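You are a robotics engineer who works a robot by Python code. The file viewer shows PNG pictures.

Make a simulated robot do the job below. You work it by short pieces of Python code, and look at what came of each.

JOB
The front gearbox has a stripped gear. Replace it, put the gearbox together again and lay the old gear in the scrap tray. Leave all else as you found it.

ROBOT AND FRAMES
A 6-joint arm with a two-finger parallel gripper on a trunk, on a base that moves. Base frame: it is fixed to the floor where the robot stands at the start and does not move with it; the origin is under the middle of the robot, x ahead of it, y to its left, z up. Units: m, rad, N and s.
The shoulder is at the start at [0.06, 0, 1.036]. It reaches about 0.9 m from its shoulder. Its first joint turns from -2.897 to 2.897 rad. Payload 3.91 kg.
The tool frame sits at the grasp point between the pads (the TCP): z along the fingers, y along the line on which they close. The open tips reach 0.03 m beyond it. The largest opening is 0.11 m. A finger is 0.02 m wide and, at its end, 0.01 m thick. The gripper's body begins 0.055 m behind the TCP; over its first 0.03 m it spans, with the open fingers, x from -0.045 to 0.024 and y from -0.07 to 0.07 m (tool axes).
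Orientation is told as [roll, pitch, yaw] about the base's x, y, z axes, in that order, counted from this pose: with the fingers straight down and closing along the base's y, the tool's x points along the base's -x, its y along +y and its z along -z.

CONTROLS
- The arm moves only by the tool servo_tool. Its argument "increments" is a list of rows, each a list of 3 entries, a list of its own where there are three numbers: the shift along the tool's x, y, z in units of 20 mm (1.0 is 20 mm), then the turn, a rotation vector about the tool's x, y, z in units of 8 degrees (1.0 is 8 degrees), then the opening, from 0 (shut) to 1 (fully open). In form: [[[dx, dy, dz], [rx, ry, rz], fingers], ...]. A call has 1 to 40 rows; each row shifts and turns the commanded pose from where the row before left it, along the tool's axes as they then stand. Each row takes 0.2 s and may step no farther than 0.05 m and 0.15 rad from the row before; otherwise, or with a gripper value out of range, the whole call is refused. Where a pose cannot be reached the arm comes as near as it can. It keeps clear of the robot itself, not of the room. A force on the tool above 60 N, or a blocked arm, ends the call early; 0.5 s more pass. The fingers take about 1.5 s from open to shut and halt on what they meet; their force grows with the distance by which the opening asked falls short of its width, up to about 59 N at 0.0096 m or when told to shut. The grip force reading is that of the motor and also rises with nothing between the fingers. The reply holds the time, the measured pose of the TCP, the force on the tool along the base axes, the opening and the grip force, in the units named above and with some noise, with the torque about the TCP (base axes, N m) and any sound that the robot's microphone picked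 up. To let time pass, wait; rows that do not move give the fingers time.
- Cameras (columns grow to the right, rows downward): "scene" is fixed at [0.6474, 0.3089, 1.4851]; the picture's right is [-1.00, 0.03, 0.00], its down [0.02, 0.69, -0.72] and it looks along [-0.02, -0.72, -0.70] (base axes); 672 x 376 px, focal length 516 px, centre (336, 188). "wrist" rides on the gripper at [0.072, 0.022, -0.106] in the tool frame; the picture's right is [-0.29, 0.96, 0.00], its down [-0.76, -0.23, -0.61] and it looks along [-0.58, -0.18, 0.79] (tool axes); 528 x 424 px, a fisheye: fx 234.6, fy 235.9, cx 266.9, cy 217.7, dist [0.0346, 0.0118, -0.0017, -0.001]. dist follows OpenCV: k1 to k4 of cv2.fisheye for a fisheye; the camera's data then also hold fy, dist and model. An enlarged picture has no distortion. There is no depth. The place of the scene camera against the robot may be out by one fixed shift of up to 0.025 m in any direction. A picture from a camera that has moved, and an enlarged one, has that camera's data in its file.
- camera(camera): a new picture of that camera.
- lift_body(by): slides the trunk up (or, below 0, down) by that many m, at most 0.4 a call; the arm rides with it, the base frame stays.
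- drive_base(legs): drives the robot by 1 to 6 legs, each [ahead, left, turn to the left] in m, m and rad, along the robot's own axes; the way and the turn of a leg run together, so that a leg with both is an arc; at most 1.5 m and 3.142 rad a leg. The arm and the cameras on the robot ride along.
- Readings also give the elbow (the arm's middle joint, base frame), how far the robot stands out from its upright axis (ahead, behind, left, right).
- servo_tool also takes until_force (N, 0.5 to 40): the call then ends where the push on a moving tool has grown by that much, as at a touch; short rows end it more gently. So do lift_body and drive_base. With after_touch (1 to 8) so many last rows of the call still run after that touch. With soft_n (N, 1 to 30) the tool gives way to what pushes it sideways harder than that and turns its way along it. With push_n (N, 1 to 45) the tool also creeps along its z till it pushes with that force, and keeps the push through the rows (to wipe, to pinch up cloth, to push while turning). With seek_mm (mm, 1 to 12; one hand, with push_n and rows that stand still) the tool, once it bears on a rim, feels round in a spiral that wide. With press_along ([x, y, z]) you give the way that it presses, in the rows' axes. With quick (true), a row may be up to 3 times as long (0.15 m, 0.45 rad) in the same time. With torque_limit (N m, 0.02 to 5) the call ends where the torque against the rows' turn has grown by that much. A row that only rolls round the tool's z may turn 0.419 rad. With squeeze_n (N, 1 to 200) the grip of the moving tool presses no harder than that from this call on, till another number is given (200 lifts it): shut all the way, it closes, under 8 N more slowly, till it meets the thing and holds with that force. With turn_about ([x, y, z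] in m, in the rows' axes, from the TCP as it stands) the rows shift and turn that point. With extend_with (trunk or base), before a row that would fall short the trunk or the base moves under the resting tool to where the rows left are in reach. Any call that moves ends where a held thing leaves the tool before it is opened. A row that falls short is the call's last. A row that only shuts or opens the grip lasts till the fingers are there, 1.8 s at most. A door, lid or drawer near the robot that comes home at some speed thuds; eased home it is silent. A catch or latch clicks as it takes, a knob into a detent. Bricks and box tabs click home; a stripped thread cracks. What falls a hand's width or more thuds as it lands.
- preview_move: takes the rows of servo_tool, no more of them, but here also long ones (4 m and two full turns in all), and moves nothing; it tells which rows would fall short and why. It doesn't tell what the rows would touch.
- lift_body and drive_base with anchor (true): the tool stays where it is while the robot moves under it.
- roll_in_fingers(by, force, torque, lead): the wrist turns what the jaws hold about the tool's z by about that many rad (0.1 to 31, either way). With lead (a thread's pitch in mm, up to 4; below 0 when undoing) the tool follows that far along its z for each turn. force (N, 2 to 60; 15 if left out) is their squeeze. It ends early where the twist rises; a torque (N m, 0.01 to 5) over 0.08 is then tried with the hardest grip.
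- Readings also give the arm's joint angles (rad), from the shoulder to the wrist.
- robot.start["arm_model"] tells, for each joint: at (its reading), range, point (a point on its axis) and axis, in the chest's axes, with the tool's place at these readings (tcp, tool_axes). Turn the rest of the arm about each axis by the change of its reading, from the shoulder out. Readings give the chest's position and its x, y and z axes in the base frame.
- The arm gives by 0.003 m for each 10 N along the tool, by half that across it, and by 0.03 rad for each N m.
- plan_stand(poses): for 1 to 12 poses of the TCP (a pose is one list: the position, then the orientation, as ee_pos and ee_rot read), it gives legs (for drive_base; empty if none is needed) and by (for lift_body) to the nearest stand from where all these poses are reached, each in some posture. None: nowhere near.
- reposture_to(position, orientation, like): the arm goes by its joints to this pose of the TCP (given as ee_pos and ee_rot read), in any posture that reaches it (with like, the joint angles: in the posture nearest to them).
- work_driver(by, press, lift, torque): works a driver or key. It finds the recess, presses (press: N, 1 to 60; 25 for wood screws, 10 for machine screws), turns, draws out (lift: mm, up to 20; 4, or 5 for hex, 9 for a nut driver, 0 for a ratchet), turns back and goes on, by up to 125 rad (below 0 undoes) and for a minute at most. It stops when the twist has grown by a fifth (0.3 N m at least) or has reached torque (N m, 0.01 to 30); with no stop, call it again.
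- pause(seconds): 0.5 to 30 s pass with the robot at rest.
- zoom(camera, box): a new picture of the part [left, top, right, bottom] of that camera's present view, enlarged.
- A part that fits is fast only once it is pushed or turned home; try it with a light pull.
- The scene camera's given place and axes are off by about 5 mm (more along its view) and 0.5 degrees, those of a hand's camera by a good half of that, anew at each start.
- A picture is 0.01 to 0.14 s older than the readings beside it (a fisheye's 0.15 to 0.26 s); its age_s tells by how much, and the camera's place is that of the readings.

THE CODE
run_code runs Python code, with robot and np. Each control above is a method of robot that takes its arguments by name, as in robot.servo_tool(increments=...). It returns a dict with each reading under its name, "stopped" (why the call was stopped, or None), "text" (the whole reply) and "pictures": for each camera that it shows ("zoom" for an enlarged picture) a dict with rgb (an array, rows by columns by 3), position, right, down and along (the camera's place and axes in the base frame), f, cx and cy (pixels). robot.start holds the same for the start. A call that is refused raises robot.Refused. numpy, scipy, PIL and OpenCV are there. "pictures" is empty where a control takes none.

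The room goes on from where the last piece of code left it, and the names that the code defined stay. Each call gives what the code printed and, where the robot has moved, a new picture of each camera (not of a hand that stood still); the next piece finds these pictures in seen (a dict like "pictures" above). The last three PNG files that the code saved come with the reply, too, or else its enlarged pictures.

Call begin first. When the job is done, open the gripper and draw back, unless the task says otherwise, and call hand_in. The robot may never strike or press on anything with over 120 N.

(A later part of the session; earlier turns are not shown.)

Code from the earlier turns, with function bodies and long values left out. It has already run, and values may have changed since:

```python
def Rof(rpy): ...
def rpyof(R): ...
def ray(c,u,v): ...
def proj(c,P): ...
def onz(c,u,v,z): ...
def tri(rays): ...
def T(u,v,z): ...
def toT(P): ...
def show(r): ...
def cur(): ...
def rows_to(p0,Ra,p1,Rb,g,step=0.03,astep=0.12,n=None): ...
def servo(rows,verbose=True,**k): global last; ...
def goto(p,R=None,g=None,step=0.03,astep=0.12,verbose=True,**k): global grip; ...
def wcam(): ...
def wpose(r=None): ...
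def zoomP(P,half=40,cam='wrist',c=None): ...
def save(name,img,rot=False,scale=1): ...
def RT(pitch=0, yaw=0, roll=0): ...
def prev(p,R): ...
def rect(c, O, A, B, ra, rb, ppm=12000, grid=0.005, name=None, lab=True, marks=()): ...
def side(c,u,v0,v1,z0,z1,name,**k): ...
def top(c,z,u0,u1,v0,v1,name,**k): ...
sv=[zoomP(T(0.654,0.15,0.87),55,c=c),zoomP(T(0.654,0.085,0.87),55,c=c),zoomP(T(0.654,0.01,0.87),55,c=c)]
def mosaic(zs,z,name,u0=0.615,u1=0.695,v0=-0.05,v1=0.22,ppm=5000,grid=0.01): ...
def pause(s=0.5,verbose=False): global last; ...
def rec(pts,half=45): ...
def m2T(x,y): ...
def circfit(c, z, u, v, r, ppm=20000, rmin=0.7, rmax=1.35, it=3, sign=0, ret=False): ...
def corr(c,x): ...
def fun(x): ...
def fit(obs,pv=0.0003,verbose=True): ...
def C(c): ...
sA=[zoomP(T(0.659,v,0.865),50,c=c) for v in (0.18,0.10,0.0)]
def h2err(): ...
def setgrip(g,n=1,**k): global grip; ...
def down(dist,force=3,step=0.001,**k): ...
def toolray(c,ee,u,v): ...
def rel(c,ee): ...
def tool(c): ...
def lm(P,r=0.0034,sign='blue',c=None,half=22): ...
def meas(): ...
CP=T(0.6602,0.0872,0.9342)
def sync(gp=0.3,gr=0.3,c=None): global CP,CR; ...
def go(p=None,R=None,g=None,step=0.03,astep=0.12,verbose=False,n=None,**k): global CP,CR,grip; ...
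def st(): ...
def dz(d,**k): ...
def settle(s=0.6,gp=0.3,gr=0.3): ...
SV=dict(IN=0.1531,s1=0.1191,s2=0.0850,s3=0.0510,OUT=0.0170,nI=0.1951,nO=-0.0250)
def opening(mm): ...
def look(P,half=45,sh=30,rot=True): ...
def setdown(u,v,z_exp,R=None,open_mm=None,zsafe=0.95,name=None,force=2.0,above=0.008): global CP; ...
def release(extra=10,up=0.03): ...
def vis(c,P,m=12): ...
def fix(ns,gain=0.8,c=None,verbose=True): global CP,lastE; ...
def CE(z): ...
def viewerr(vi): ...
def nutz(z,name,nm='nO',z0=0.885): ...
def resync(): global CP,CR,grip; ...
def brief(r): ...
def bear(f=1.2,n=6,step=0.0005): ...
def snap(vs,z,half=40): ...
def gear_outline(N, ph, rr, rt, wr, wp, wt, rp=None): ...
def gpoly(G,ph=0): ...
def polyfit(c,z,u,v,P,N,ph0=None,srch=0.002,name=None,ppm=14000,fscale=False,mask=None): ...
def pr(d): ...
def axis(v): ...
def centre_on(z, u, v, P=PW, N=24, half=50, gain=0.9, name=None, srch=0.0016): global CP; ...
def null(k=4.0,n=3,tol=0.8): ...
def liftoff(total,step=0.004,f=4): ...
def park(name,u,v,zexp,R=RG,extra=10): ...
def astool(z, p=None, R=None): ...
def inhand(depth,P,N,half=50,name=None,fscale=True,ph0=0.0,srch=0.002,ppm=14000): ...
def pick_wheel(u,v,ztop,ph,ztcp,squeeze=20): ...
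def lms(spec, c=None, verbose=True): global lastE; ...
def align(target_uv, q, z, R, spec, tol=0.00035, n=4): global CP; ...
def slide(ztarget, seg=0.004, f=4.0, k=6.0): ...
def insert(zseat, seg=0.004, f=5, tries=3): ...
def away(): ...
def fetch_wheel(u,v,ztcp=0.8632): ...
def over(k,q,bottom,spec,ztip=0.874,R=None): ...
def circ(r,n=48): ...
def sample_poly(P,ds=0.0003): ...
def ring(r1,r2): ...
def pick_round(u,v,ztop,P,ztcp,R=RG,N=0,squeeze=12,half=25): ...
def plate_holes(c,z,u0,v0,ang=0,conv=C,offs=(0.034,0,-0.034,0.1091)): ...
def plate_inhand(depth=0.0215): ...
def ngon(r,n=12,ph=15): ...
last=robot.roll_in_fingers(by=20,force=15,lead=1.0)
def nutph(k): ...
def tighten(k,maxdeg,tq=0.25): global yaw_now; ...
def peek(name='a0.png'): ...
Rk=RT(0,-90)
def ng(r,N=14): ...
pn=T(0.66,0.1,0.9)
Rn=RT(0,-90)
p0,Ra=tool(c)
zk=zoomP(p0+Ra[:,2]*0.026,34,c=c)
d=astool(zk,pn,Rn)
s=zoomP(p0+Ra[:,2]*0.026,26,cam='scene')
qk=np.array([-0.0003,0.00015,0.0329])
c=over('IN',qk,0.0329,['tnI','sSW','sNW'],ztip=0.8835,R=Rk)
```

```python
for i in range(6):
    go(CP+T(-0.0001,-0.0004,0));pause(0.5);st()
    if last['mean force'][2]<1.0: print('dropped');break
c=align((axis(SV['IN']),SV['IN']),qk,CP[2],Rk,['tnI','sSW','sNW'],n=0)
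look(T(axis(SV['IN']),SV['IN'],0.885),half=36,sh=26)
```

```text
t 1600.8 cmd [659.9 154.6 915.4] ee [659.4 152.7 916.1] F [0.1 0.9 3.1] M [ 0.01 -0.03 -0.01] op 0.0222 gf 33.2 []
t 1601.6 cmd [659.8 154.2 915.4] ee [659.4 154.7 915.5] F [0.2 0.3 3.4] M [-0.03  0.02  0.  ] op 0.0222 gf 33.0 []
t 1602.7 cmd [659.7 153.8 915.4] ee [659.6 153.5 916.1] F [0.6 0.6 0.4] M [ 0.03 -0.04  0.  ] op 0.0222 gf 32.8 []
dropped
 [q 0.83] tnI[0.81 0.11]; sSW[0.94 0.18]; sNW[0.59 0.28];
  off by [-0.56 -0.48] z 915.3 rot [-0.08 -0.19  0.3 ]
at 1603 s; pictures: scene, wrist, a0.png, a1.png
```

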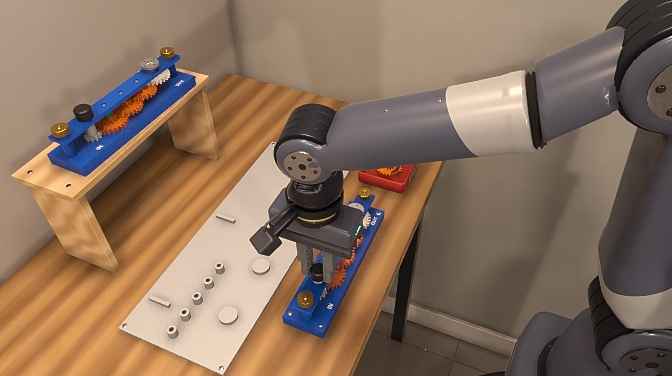

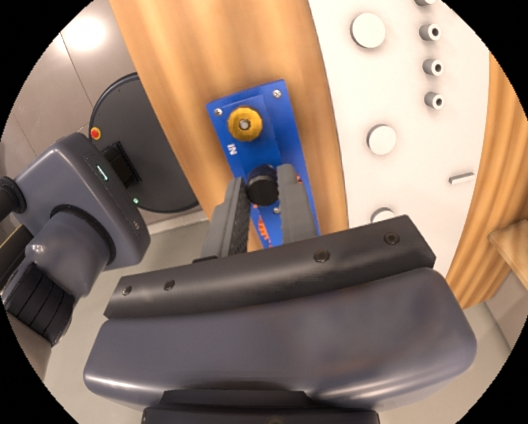

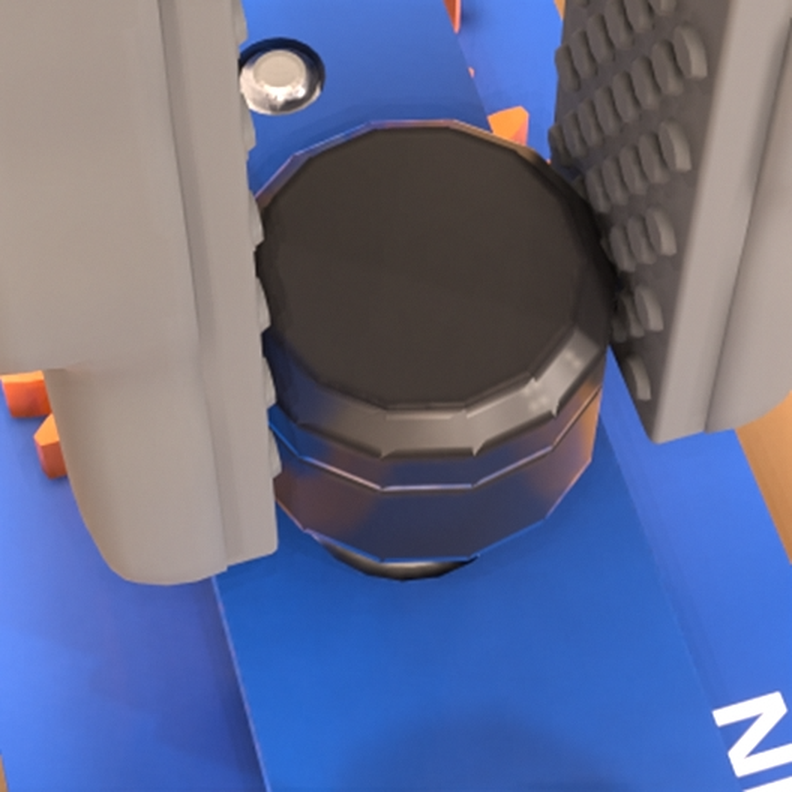

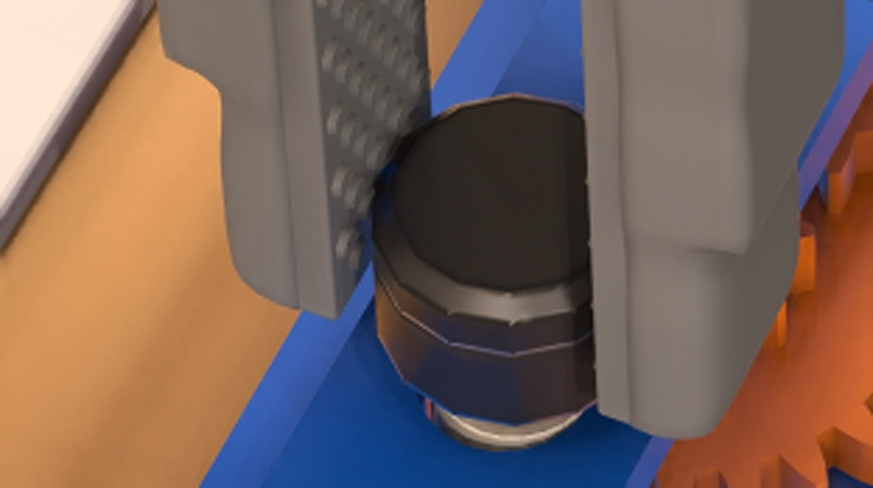

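```python
go(CP+T(0.0002,0.0002,0))
for i in range(14):
    r=dz(-0.0008,step=0.0008,until_force=8);h='heard' in r['text'];pause(0.5);st()
    if h: print('HEARD',r['text'].split('heard')[1])
    F=np.array(last['mean force'])
    if r['stopped'] or F[2]>5: print('stop',r['stopped']);break
    F[2]=0
    if np.linalg.norm(F)>1.2: go(CP+F/6/1000)
look(T(axis(SV['IN']),SV['IN'],0.882),half=36,sh=26)
```

```text
t 1605.2 cmd [659.9 154.  914.6] ee [659.5 153.1 914.7] F [-0.2  0.  -0.2] M [ 0.02 -0.01  0.  ] op 0.0222 gf 33.2 []
t 1606.3 cmd [659.9 154.  913.8] ee [660.  153.9 913.4] F [-0.2  0.5  0.2] M [-0.02  0.    0.04] op 0.0222 gf 33.6 []
t 1607.6 cmd [659.9 154.  913. ] ee [659.6 153.2 913.5] F [-0.2  0.2 -0.1] M [0.01 0.   0.02] op 0.0222 gf 32.7 []
t 1608.8 cmd [659.9 154.  912.2] ee [659.2 153.4 913.1] F [ 0.  -0.2  0.2] M [ 0.01  0.02 -0.02] op 0.0222 gf 33.2 []
t 1610.1 cmd [659.9 154.  911.4] ee [658.6 153.6 911. ] F [-0.   0.2 -0.2] M [-0.    0.03  0.02] op 0.0222 gf 32.9 []
t 1611.2 cmd [659.9 154.  910.6] ee [658.6 153.6 911. ] F [ 0.1 -0.2  0.3] M [ 0.01 -0.   -0.04] op 0.0222 gf 33.3 []
t 1612.4 cmd [659.9 154.  909.8] ee [658.3 154.4 909.3] F [-0.1  0.2 -0.3] M [-0.    0.01  0.  ] op 0.0222 gf 32.9 []
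t 1613.5 cmd [659.9 154.  909. ] ee [661.1 153.7 909. ] F [-0.4  0.9  0.1] M [ 0.01  0.04 -0.02] op 0.0222 gf 32.7 []
t 1614.6 cmd [659.9 154.  908.2] ee [660.6 153.7 908.6] F [ 0.2  0.2 -0.5] M [ 0.01  0.   -0.04] op 0.0222 gf 33.0 []
t 1615.8 cmd [659.9 154.  907.4] ee [659.9 154.3 907.1] F [0.5 0.  0.2] M [ 0.03 -0.03 -0.01] op 0.0222 gf 32.6 []
t 1617.1 cmd [659.9 154.  906.6] ee [659.7 154.  907.1] F [0.2 0.1 3.6] M [-0.    0.05 -0.02] op 0.0222 gf 33.1 []
HEARD : snap
t 1618.2 cmd [659.9 154.  905.8] ee [660.5 153.5 907.8] F [-0.3 -0.2  3.8] M [0.05 0.04 0.02] op 0.0222 gf 33.1 []
t 1619.3 cmd [659.9 154.  905. ] ee [660.6 153.3 907.8] F [-0.1  1.1  5.8] M [0.06 0.06 0.04] op 0.0222 gf 33.1 []
stop None
at 1619 s; pictures: scene, wrist, a0.png, a1.png
```

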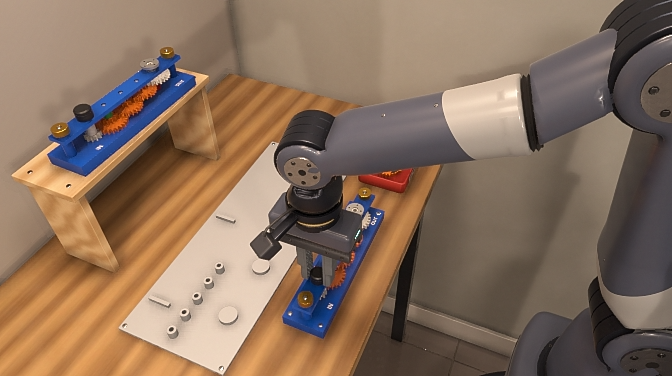

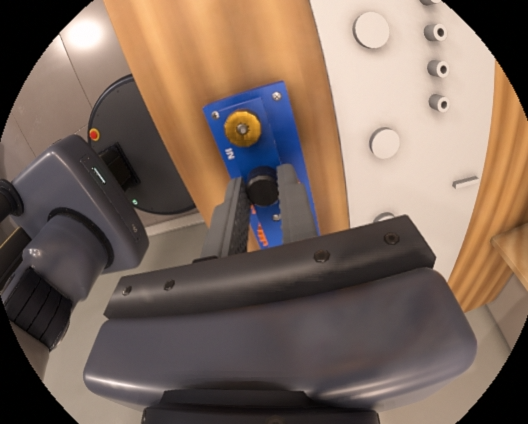

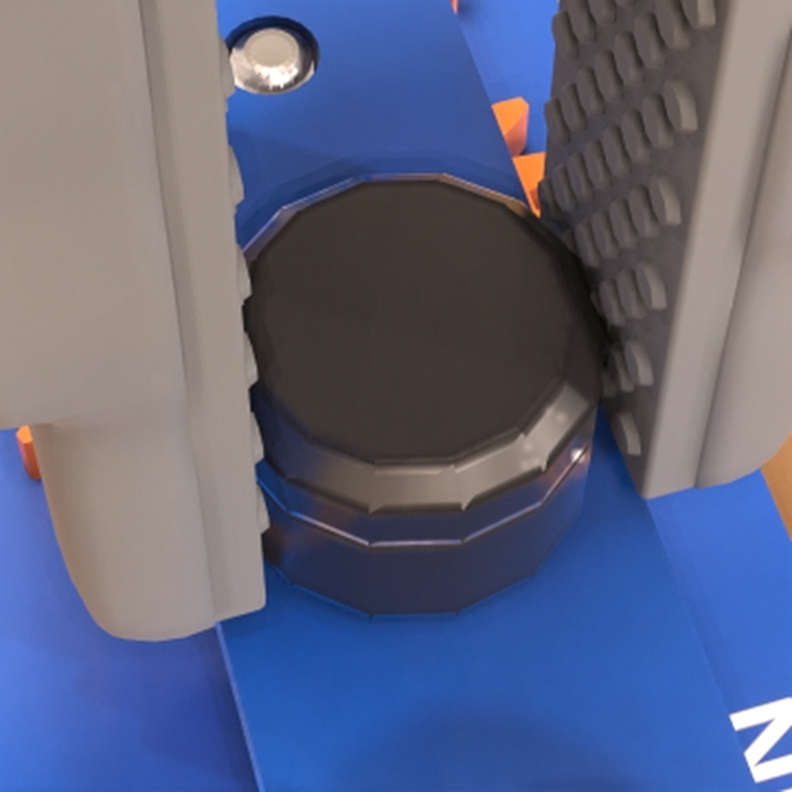

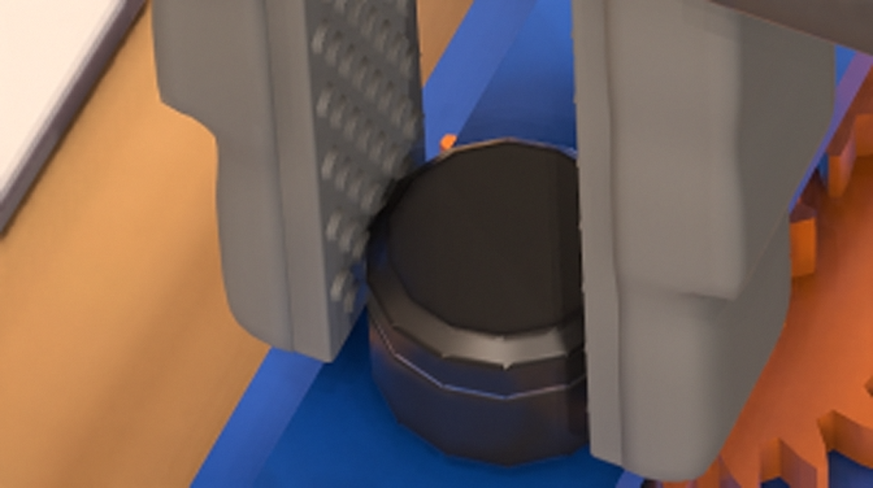

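```python
go(np.r_[CP[:2],0.9073],step=0.001);pause(0.6);st()
Pm=T(0.6594,0.06,0.865)
def shot():
    return zoomP(T(0.6594,0.017,0.88),26,cam='scene'),zoomP(T(0.645,0.085,0.853),34,cam='scene')
A0=shot()
for yaw in (-80,-70,-60,-50,-40,-30):
    r=go(CP,RT(0,yaw),until_force=8);pause(0.5);st()
    F=np.array(last['mean force'])
    if r['stopped'] or abs(last['moment'][2])>0.15: print('stop',r['stopped']);break
    F[2]=0
    if np.linalg.norm(F)>1.5: go(CP+F/6/1000)
A1=shot()
def side2(a,b,name,sc=1.0):
    h=min(a.shape[0],b.shape[0]);save(name,np.hstack([a[:h],b[:h]]),scale=sc)
side2(A0[0]['rgb'],A1[0]['rgb'],'a0.png');side2(A0[1]['rgb'],A1[1]['rgb'],'a1.png')
```

```text
t 1620.5 cmd [659.9 154.  907.3] ee [660.2 153.4 907.8] F [0.4 0.2 1.5] M [-0.03 -0.01 -0.02] op 0.0222 gf 33.1 []
t 1621.8 cmd [659.9 154.  907.3] ee [660.2 153.  907.8] F [0.2 1.4 0.5] M [ 0.09 -0.03 -0.02] op 0.0222 gf 33.6 []
t 1623.1 cmd [659.9 154.  907.3] ee [660.9 153.7 907.8] F [-0.6 -0.8  1.4] M [-0.04  0.05 -0.01] op 0.0222 gf 33.3 []
t 1624.5 cmd [659.9 154.  907.3] ee [660.6 153.6 907.8] F [ 0.2 -0.1  1. ] M [-0.03 -0.03  0.  ] op 0.0222 gf 33.3 []
t 1626.0 cmd [659.9 154.  907.3] ee [660.9 153.7 907.8] F [-1.2 -0.8  1. ] M [-0.05  0.05  0.  ] op 0.0222 gf 33.2 []
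t 1627.3 cmd [659.9 154.  907.3] ee [660.8 153.7 907.8] F [-1.1 -1.1  1.6] M [-0.03  0.07  0.02] op 0.0222 gf 32.8 []
t 1629.1 cmd [659.7 153.9 907.3] ee [657.6 152.8 907.4] F [ 0.6 -0.4  1.5] M [-0.03 -0.04 -0.02] op 0.0222 gf 33.5 []
at 1629 s; pictures: scene, wrist, a0.png, a1.png
```

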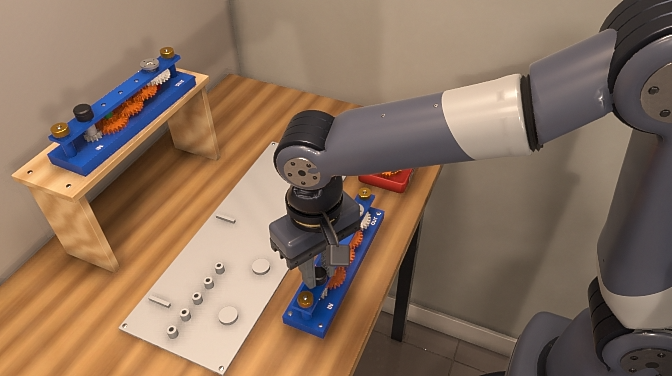

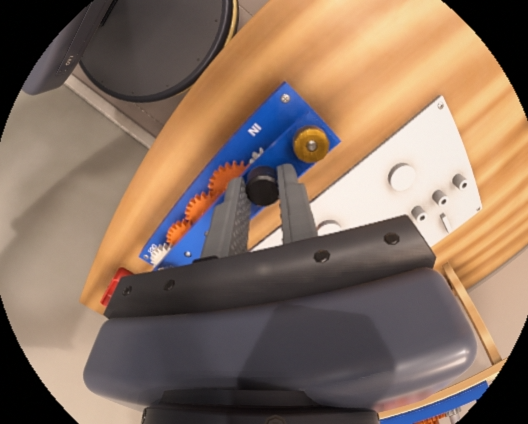

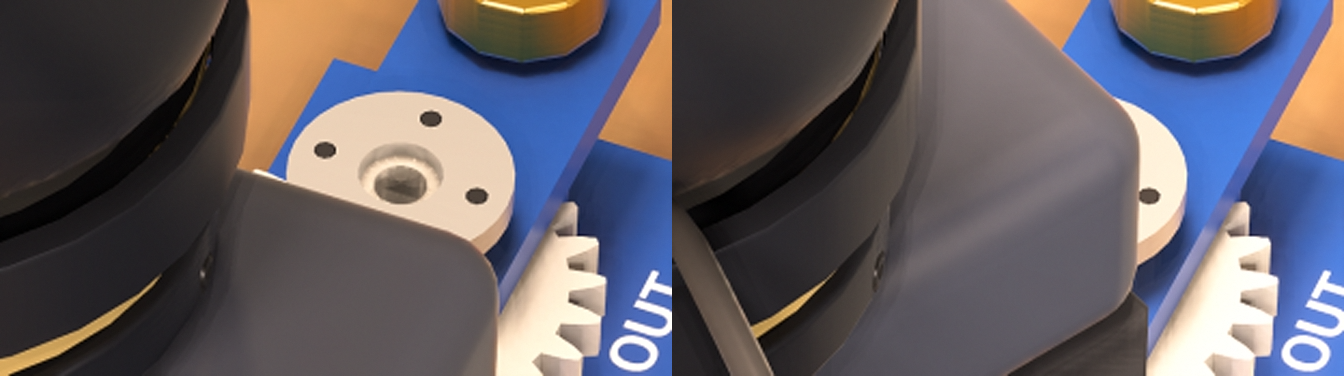

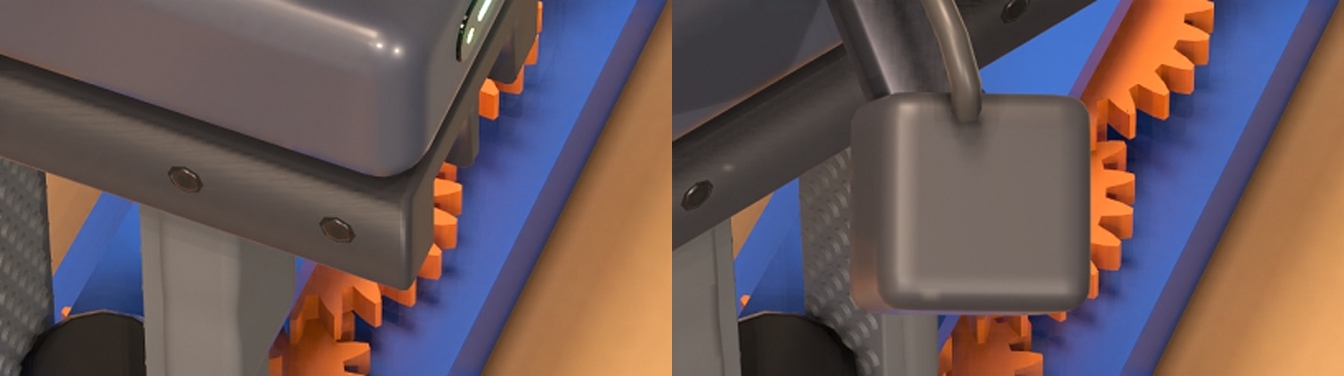

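```python
for yaw in (-20,-10,0,10,20,35,50,65,80,90):
    r=go(CP,RT(0,yaw),until_force=6);pause(0.5);st()
    F=np.array(last['mean force'])
    if r['stopped'] or abs(last['moment'][2])>0.15: print('stop',r['stopped']);break
    F[2]=0
    if np.linalg.norm(F)>1.5: go(CP+F/6/1000)
A2=shot()
side2(A0[0]['rgb'],A2[0]['rgb'],'a0.png');side2(A0[1]['rgb'],A2[1]['rgb'],'a1.png')
```

```text
t 1630.4 cmd [659.7 153.9 907.3] ee [657.9 152.9 907.4] F [ 0.  -0.4  1.2] M [ 0.01 -0.03  0.  ] op 0.0222 gf 32.7 []
t 1631.6 cmd [659.7 153.9 907.3] ee [657.5 152.8 907.4] F [ 0.2 -0.7  1.4] M [-0.03 -0.05  0.03] op 0.0222 gf 32.7 []
t 1633.0 cmd [659.7 153.9 907.3] ee [659.9 152.2 907.9] F [-0.2  1.9  0.7] M [ 0.09  0.03 -0.02] op 0.0222 gf 33.2 []
t 1634.7 cmd [659.7 154.2 907.3] ee [660.2 153.8 906.5] F [-1.  -1.6  1.2] M [-0.06  0.06  0.  ] op 0.0222 gf 32.9 []
t 1636.3 cmd [659.5 153.9 907.3] ee [660.1 153.6 906.5] F [-0.6 -1.1  1.7] M [-0.08  0.01  0.05] op 0.0222 gf 32.9 []
t 1637.8 cmd [659.5 153.9 907.3] ee [659.8 153.9 907.6] F [ 0.5 -0.1  1.6] M [-0.02 -0.02  0.  ] op 0.0222 gf 33.0 []
t 1639.2 cmd [659.5 153.9 907.3] ee [660.2 154.  907.6] F [-0.  -1.   1.1] M [-0.06 -0.02  0.  ] op 0.0222 gf 33.6 []
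t 1640.8 cmd [659.5 153.9 907.3] ee [660.2 154.1 907.6] F [-0.2 -1.3  3.8] M [-0.05 -0.03 -0.02] op 0.0222 gf 33.3 []
t 1642.6 cmd [659.5 153.9 907.3] ee [659.8 153.8 907.6] F [ 0.5 -0.5  1.5] M [-0.02 -0.04 -0.01] op 0.0222 gf 32.8 []
t 1643.9 cmd [659.5 153.9 907.3] ee [659.8 153.5 907.6] F [ 1.8 -0.7  1. ] M [-0.06 -0.08 -0.03] op 0.0222 gf 32.2 []
at 1644 s; pictures: scene, wrist, a0.png, a1.png
```

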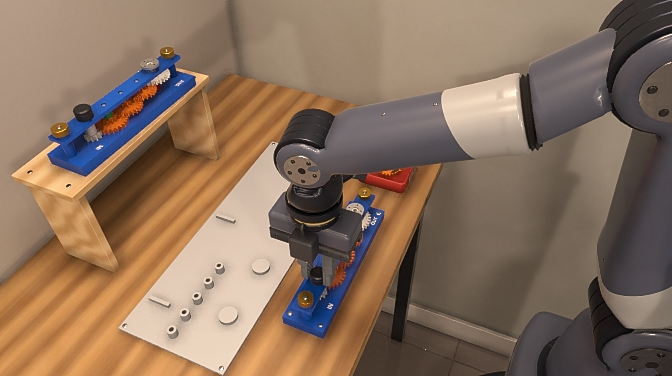

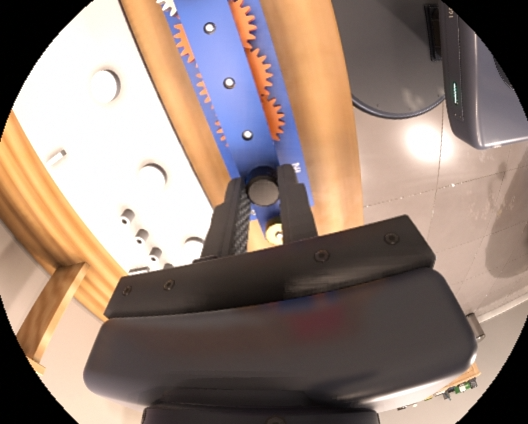

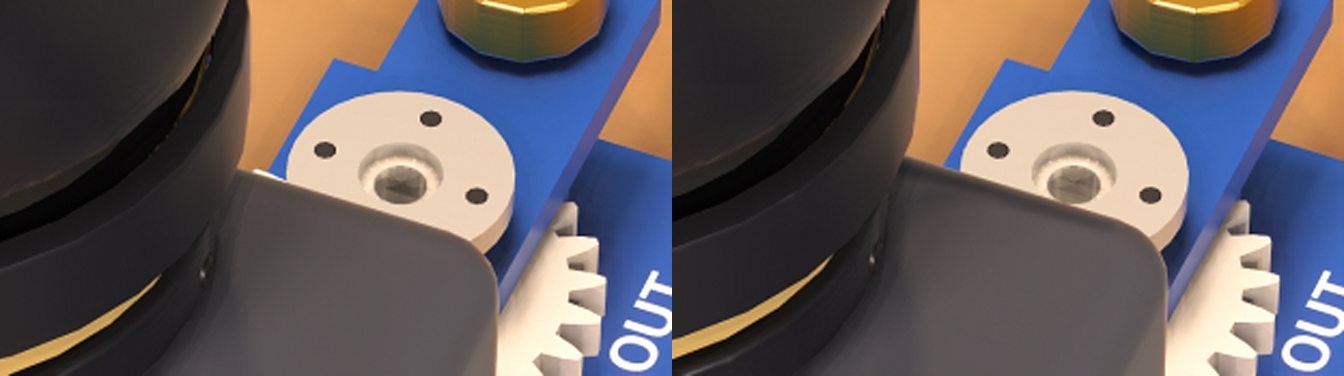

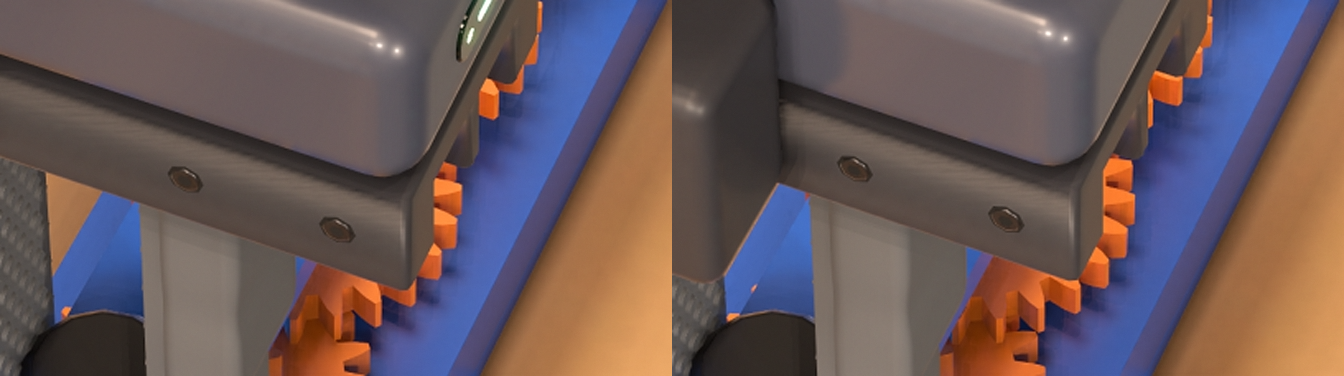

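```python
Pp=T(0.652,0.153,0.845)
B0=zoomP(Pp,22,cam='scene')
dz(0.003,step=0.001,until_force=3);pause(0.6);st()
B1=zoomP(Pp,22,cam='scene')
go(np.r_[CP[:2],0.9068],step=0.001,until_force=5);pause(0.6);st()
B2=zoomP(Pp,22,cam='scene')
save('a2.png',np.hstack([b['rgb'][:,150:-150] for b in (B0,B1,B2)]),scale=1.2)
go(np.r_[CP[:2],0.9073]);pause(0.5)
release(8,0.0);dz(0.025,step=0.005);pause(0.5)
go(CP,RT(0,0));go(CP,RT(0,-90));settle(0.5,0.3,0.5);st()
c=align((axis(SV['IN']),SV['IN']),np.array([0,0,0.0329]),CP[2],Rk,['tnI','sSW','sNW'],tol=0.0006,n=2)
go(np.r_[CP[:2],0.9077],Rk,step=0.003,until_force=4);pause(0.6);st()
look(T(axis(SV['IN']),SV['IN'],0.882),half=36,sh=26)
```

```text
t 1646.2 cmd [659.8 153.8 910.3] ee [658.2 153.7 911. ] F [ 0.5 -0.5 -0.3] M [-0.04  0.    0.03] op 0.0222 gf 33.1 []
t 1647.8 cmd [659.8 153.8 906.8] ee [659.  153.4 908.2] F [-0.4 -1.2  2.5] M [-0.08  0.01 -0.06] op 0.0222 gf 33.1 []
t 1649.8 cmd [659.8 153.8 907.3] ee [659.5 152.9 906.8] F [ 0.5 -0.2  0.2] M [-0.03  0.01  0.  ] op 0.0302 gf 0.1 []
t 1658.7 cmd [660.1 153.5 931.6] ee [660.4 151.7 931.2] F [-0.2  0.1  0.1] M [-0.01 -0.02  0.02] op 0.0302 gf 0.0 []
 [q 0.85] tnI[1.36 0.63]; sSW[1.56 0.76]; sNW[1.  0.8];
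  off by [-0.41 -1.  ] z 930.0 rot [0.09 0.13 0.08]
 [q 0.80] tnI[-0.17  0.15]; sSW[-0.11  0.25]; sNW[-0.36  0.28];
  off by [-0.13  0.76] z 931.9 rot [-0.09  0.18  0.08]
 [q 0.79] tnI[-0.2   0.13]; sSW[-0.14  0.24]; sNW[-0.39  0.26];
  off by [-0.11  0.77] z 931.9 rot [-0.09  0.18  0.08]
t 1663.9 cmd [660.5 153.7 907.7] ee [660.7 152.8 909.1] F [-0.2 -0.1  0.1] M [-0.01 -0.03 -0.01] op 0.0302 gf 0.0 []
at 1664 s; pictures: scene, wrist, a2.png, a0.png, a1.png
```

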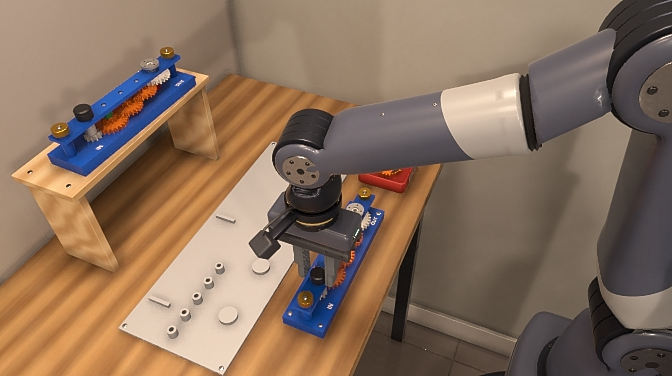

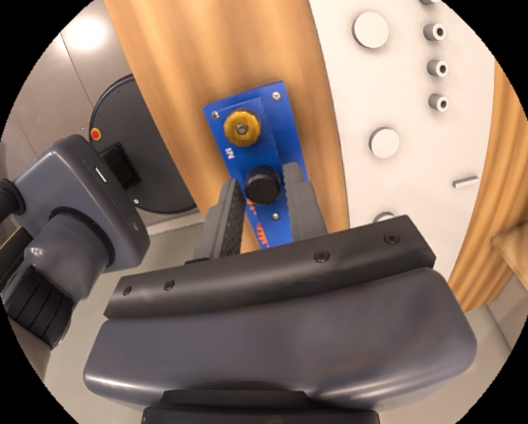

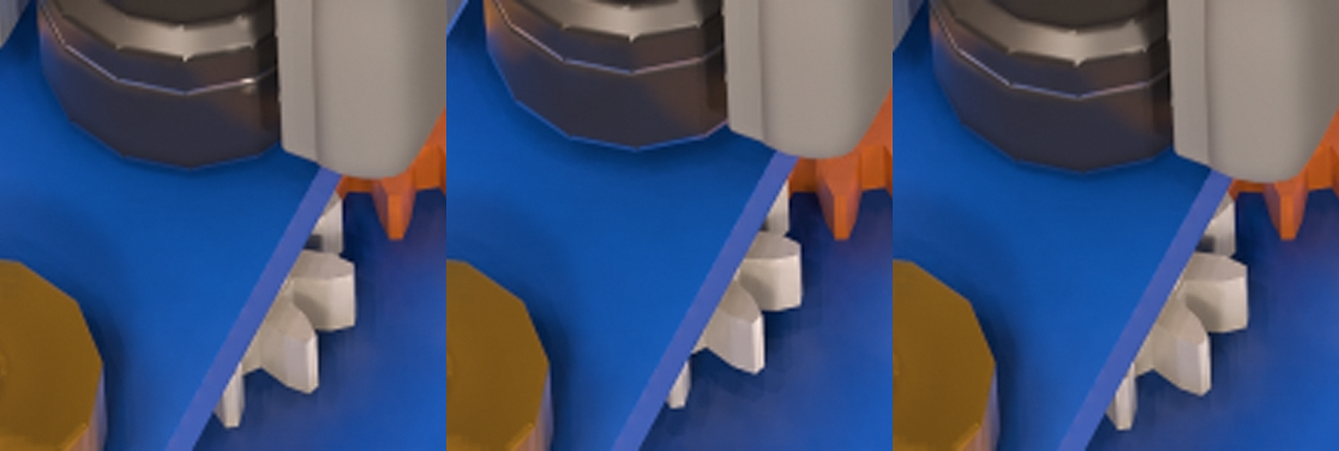

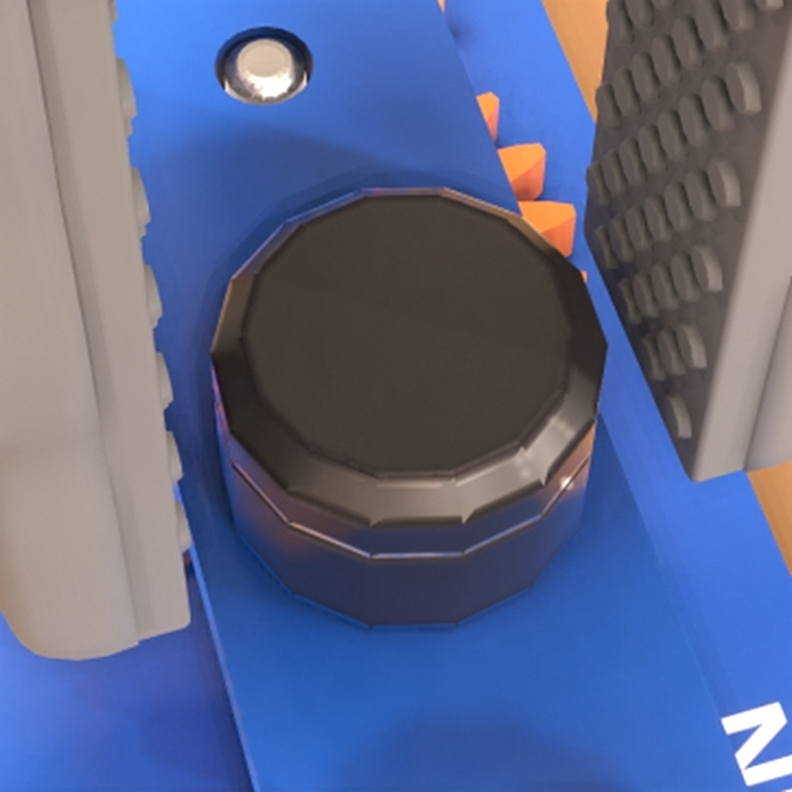

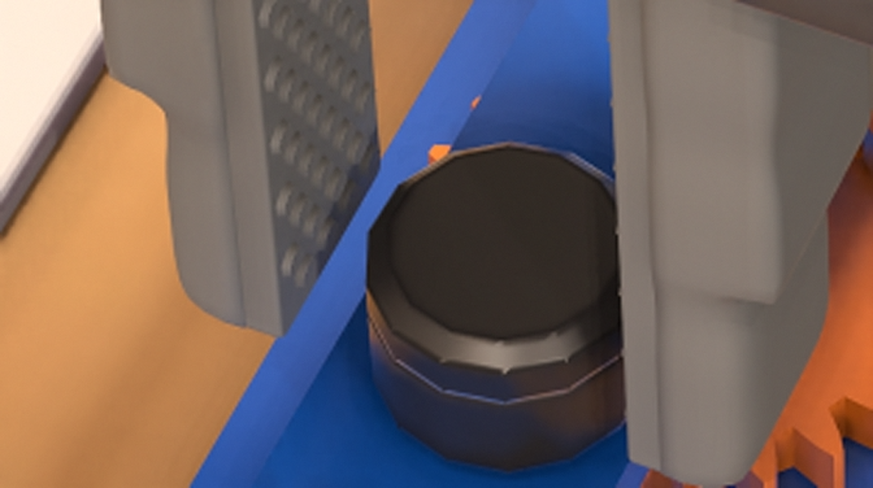

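```python
go(CP+T(-0.0004,0,-0.0005));pause(0.5)
setgrip(0.0,squeeze_n=20,verbose=False);pause(0.8);st();null(k=6,n=2,tol=1.2)
for yaw in range(-75,91,15):
    r=go(CP,RT(0,yaw),until_force=6);pause(0.5);st()
    F=np.array(last['mean force'])
    if r['stopped'] or abs(last['moment'][2])>0.15: print('stop',r['stopped']);break
    F[2]=0
    if np.linalg.norm(F)>1.5: go(CP+F/6/1000)
A3=shot()
side2(A2[0]['rgb'],A3[0]['rgb'],'a0.png')
def holes(zz):
    out=[]
    im=top(zz,0.885,0.6594-0.02,0.6594+0.02,0.017-0.02,0.017+0.02,None,ppm=15000);return im
save('a1.png',np.hstack([holes(a[0]) for a in (A0,A2,A3)]),scale=0.8)
```

```text
t 1666.9 cmd [660.1 153.7 907.2] ee [660.1 153.4 906.5] F [-0.6 -1.   1.5] M [-0.1  -0.02 -0.01] op 0.0224 gf 17.2 []
t 1668.4 cmd [660.1 153.7 907.2] ee [659.9 153.8 908.1] F [ 0.6 -0.8 -0.4] M [-0.02 -0.06  0.  ] op 0.0224 gf 17.2 []
t 1669.9 cmd [660.1 153.7 907.2] ee [660.  153.3 907.6] F [0.9 0.2 0.5] M [ 0.   -0.05  0.01] op 0.0224 gf 17.0 []
t 1671.4 cmd [660.1 153.7 907.2] ee [660.1 153.7 908.1] F [ 0.   0.4 -0.3] M [-0.    0.01  0.04] op 0.0224 gf 17.4 []
t 1673.0 cmd [660.1 153.7 907.2] ee [659.1 153.1 906.7] F [0.8 0.4 1.3] M [ 0.01 -0.09  0.  ] op 0.0224 gf 17.2 []
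t 1674.5 cmd [660.1 153.7 907.2] ee [659.4 153.3 906.8] F [ 1.4 -0.   1.1] M [ 0.02 -0.08  0.01] op 0.0224 gf 17.0 []
t 1675.9 cmd [660.1 153.7 907.2] ee [659.4 153.6 906.7] F [ 1.  -0.1  1.2] M [-0.   -0.01  0.01] op 0.0224 gf 17.5 []
t 1677.4 cmd [660.1 153.7 907.2] ee [659.5 152.8 906.7] F [0.2 1.1 1.5] M [ 0.07 -0.01  0.04] op 0.0224 gf 16.9 []
t 1678.8 cmd [660.1 153.7 907.2] ee [660.4 153.6 907.6] F [-1.1 -0.1  0.6] M [ 0.03  0.   -0.01] op 0.0224 gf 17.2 []
t 1680.5 cmd [660.1 153.7 907.2] ee [659.8 153.2 907.2] F [-0.4  1.3  0.1] M [0.02 0.02 0.02] op 0.0224 gf 17.2 []
t 1682.0 cmd [660.1 153.7 907.2] ee [659.1 155.  907.9] F [-0.9 -1.4  1.2] M [-0.01  0.05  0.01] op 0.0224 gf 16.8 []
t 1683.9 cmd [659.9 153.4 907.2] ee [660.  153.3 907.7] F [0.5 0.2 1.5] M [ 0.   -0.01 -0.02] op 0.0224 gf 17.3 []
t 1685.4 cmd [659.9 153.4 907.2] ee [660.3 153.7 907.7] F [ 0.5 -0.2 -0.1] M [-0.03 -0.06 -0.01] op 0.0224 gf 16.9 []
at 1685 s; pictures: scene, wrist, a0.png, a1.png
```

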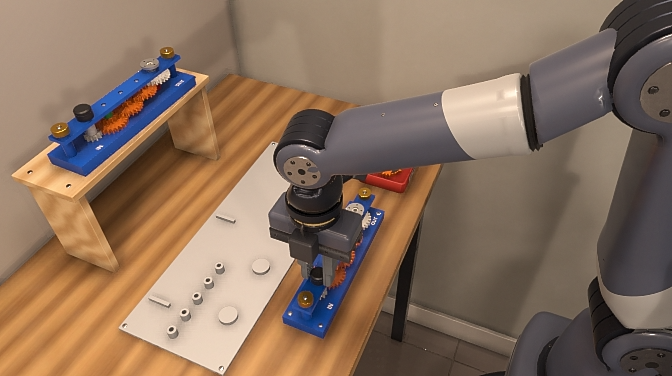

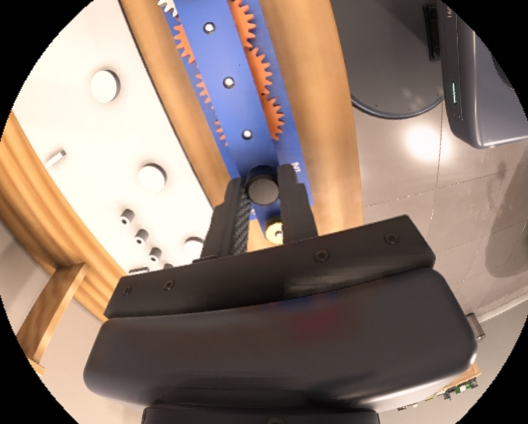

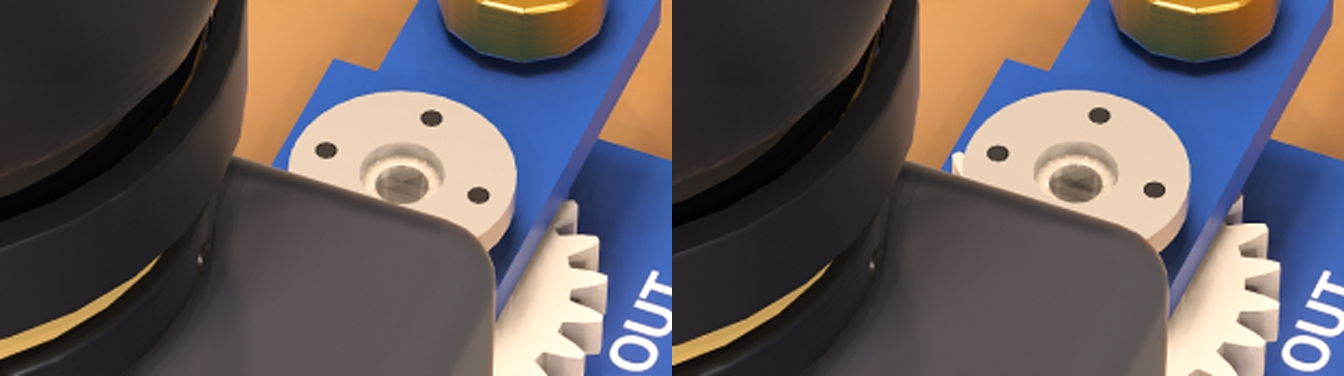

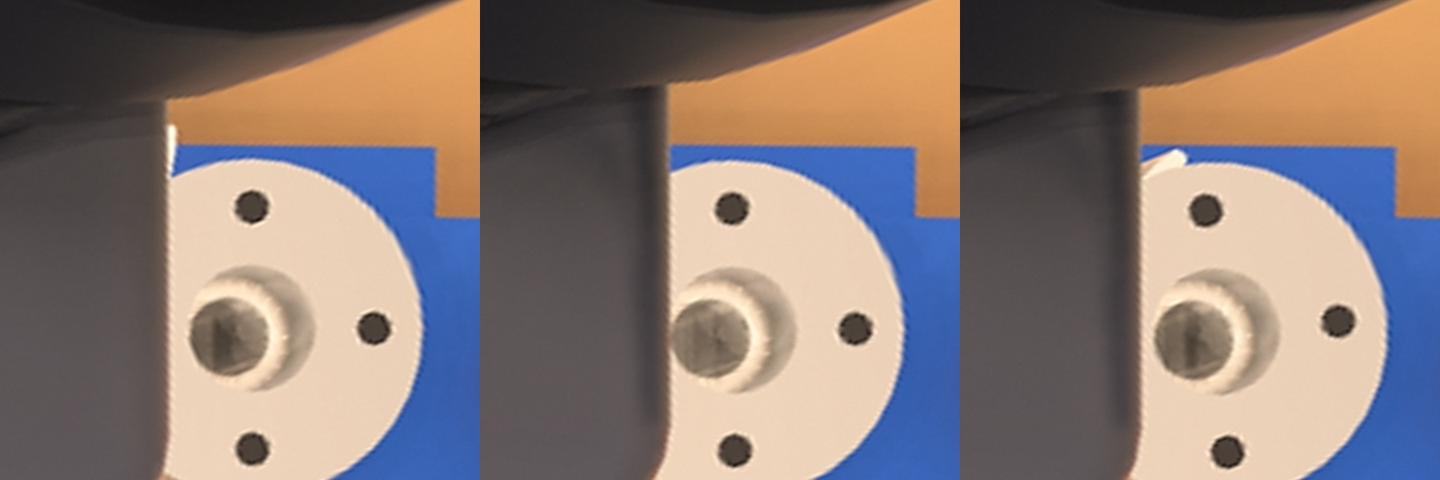

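```python
go(np.r_[CP[:2],0.9062],step=0.001,until_force=6);pause(0.5);st()
go(np.r_[CP[:2],0.9070]);pause(0.5)
away();go(np.r_[CP[:2],0.97]);go(CP,RT(0,0));
go(T(0.59,0.09,0.97),RT(45));go(T(0.59,0.09,0.92),RT(45),step=0.01,until_force=5);pause(0.8);st()
c=wcam()
za=zoomP(T(0.6594,0.14,0.862),62,c=c);zb=zoomP(T(0.6594,0.03,0.862),62,c=c)
save('a0.png',za['rgb'],rot=True,scale=1.8);save('a1.png',zb['rgb'],rot=True,scale=1.8)
print(type(sA),type(sv))
```

```text
t 1686.5 cmd [659.9 153.4 906.2] ee [659.5 153.1 908.3] F [0.7 1.2 3.4] M [ 0.08 -0.02 -0.03] op 0.0224 gf 17.5 []
t 1688.5 cmd [659.9 153.4 907. ] ee [660.1 152.9 907.9] F [-0.1 -0.1 -0.1] M [-0.01  0.04 -0.01] op 0.0326 gf 0.1 []
t 1701.0 cmd [590.  90. 920.] ee [589.3  89.7 920.5] F [-0.4 -0.2  0.3] M [ 0.01 -0.05 -0.01] op 0.0326 gf 0.0 []
<class 'list'> <class 'list'>
at 1701 s; pictures: scene, wrist, a0.png, a1.png
```

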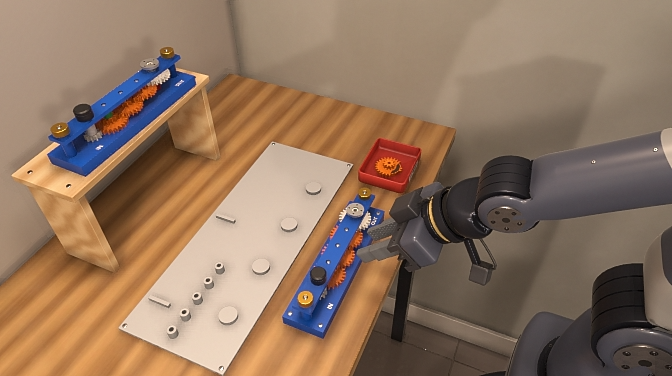

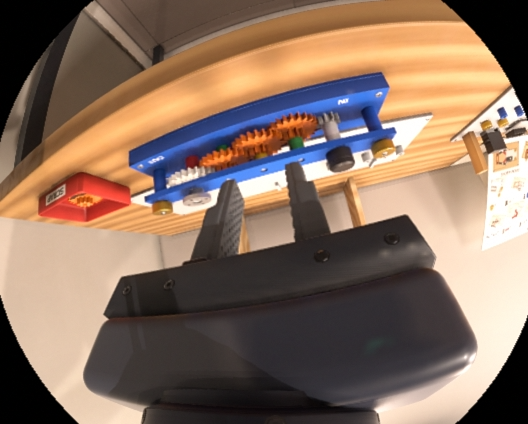

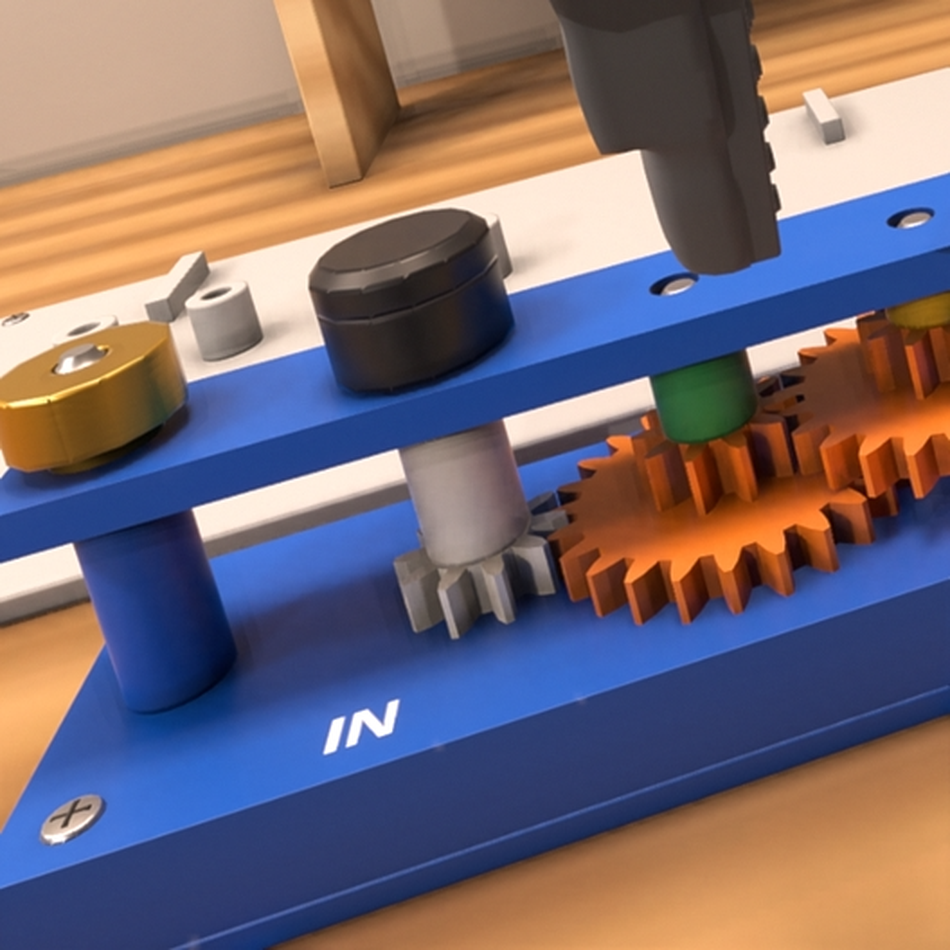

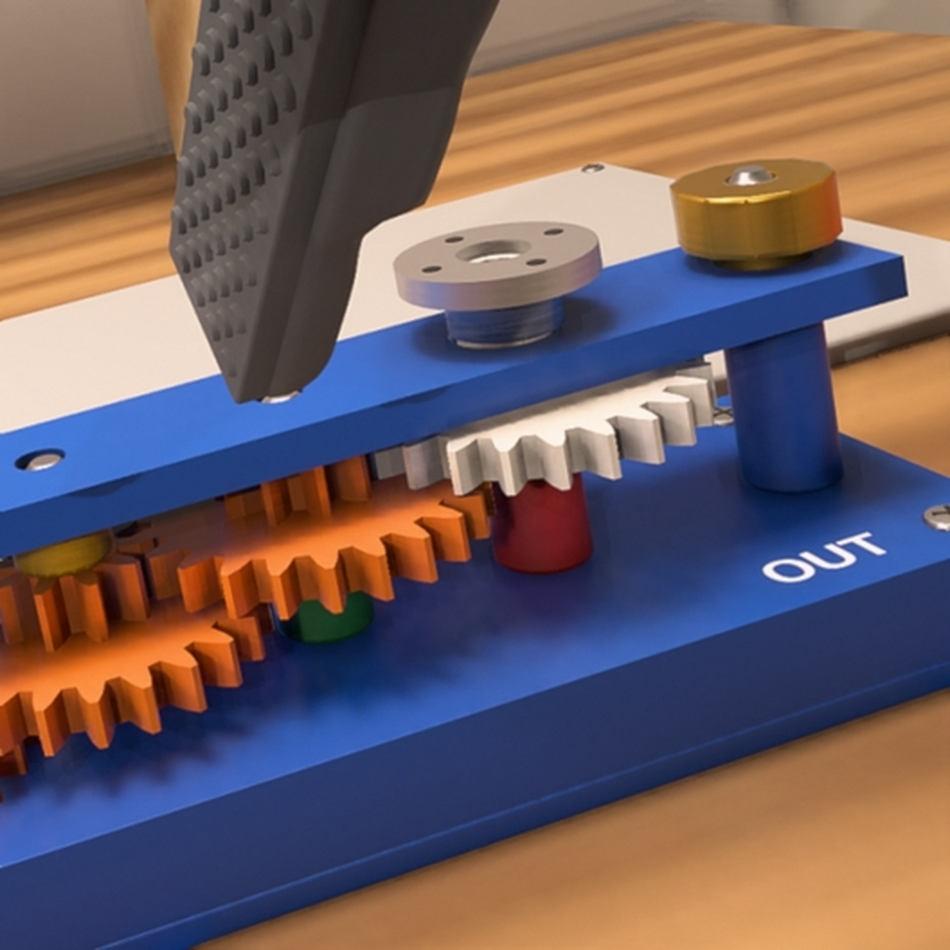

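```python
zs=robot.zoom(camera='wrist',box=[430,80,528,260])['pictures']['zoom'];save('a2.png',zs['rgb'],rot=True,scale=1.8)
go(T(0.59,0.09,0.99),RT(45),step=0.02);go(T(0.56,0.09,1.08),RT(0,0));setgrip(1.0,verbose=False);pause(1.0);st()
s=robot.camera(camera='scene')['pictures']['scene']['rgb'];s0=robot.start['pictures']['scene']['rgb']
save('a0.png',np.vstack([s0,s]),scale=1.5)
zt=zoomP(T(0.658,-0.158,0.83),50,cam='scene');save('a1.png',zt['rgb'],scale=1.3)
```

```text
t 1706.5 cmd [ 560.   90. 1080.] ee [ 560.6   91.2 1078.9] F [ 0.1 -0.1 -0.2] M [-0.    0.01 -0.01] op 0.1101 gf 0.0 []
at 1707 s; pictures: scene, wrist, a2.png, a0.png, a1.png
```

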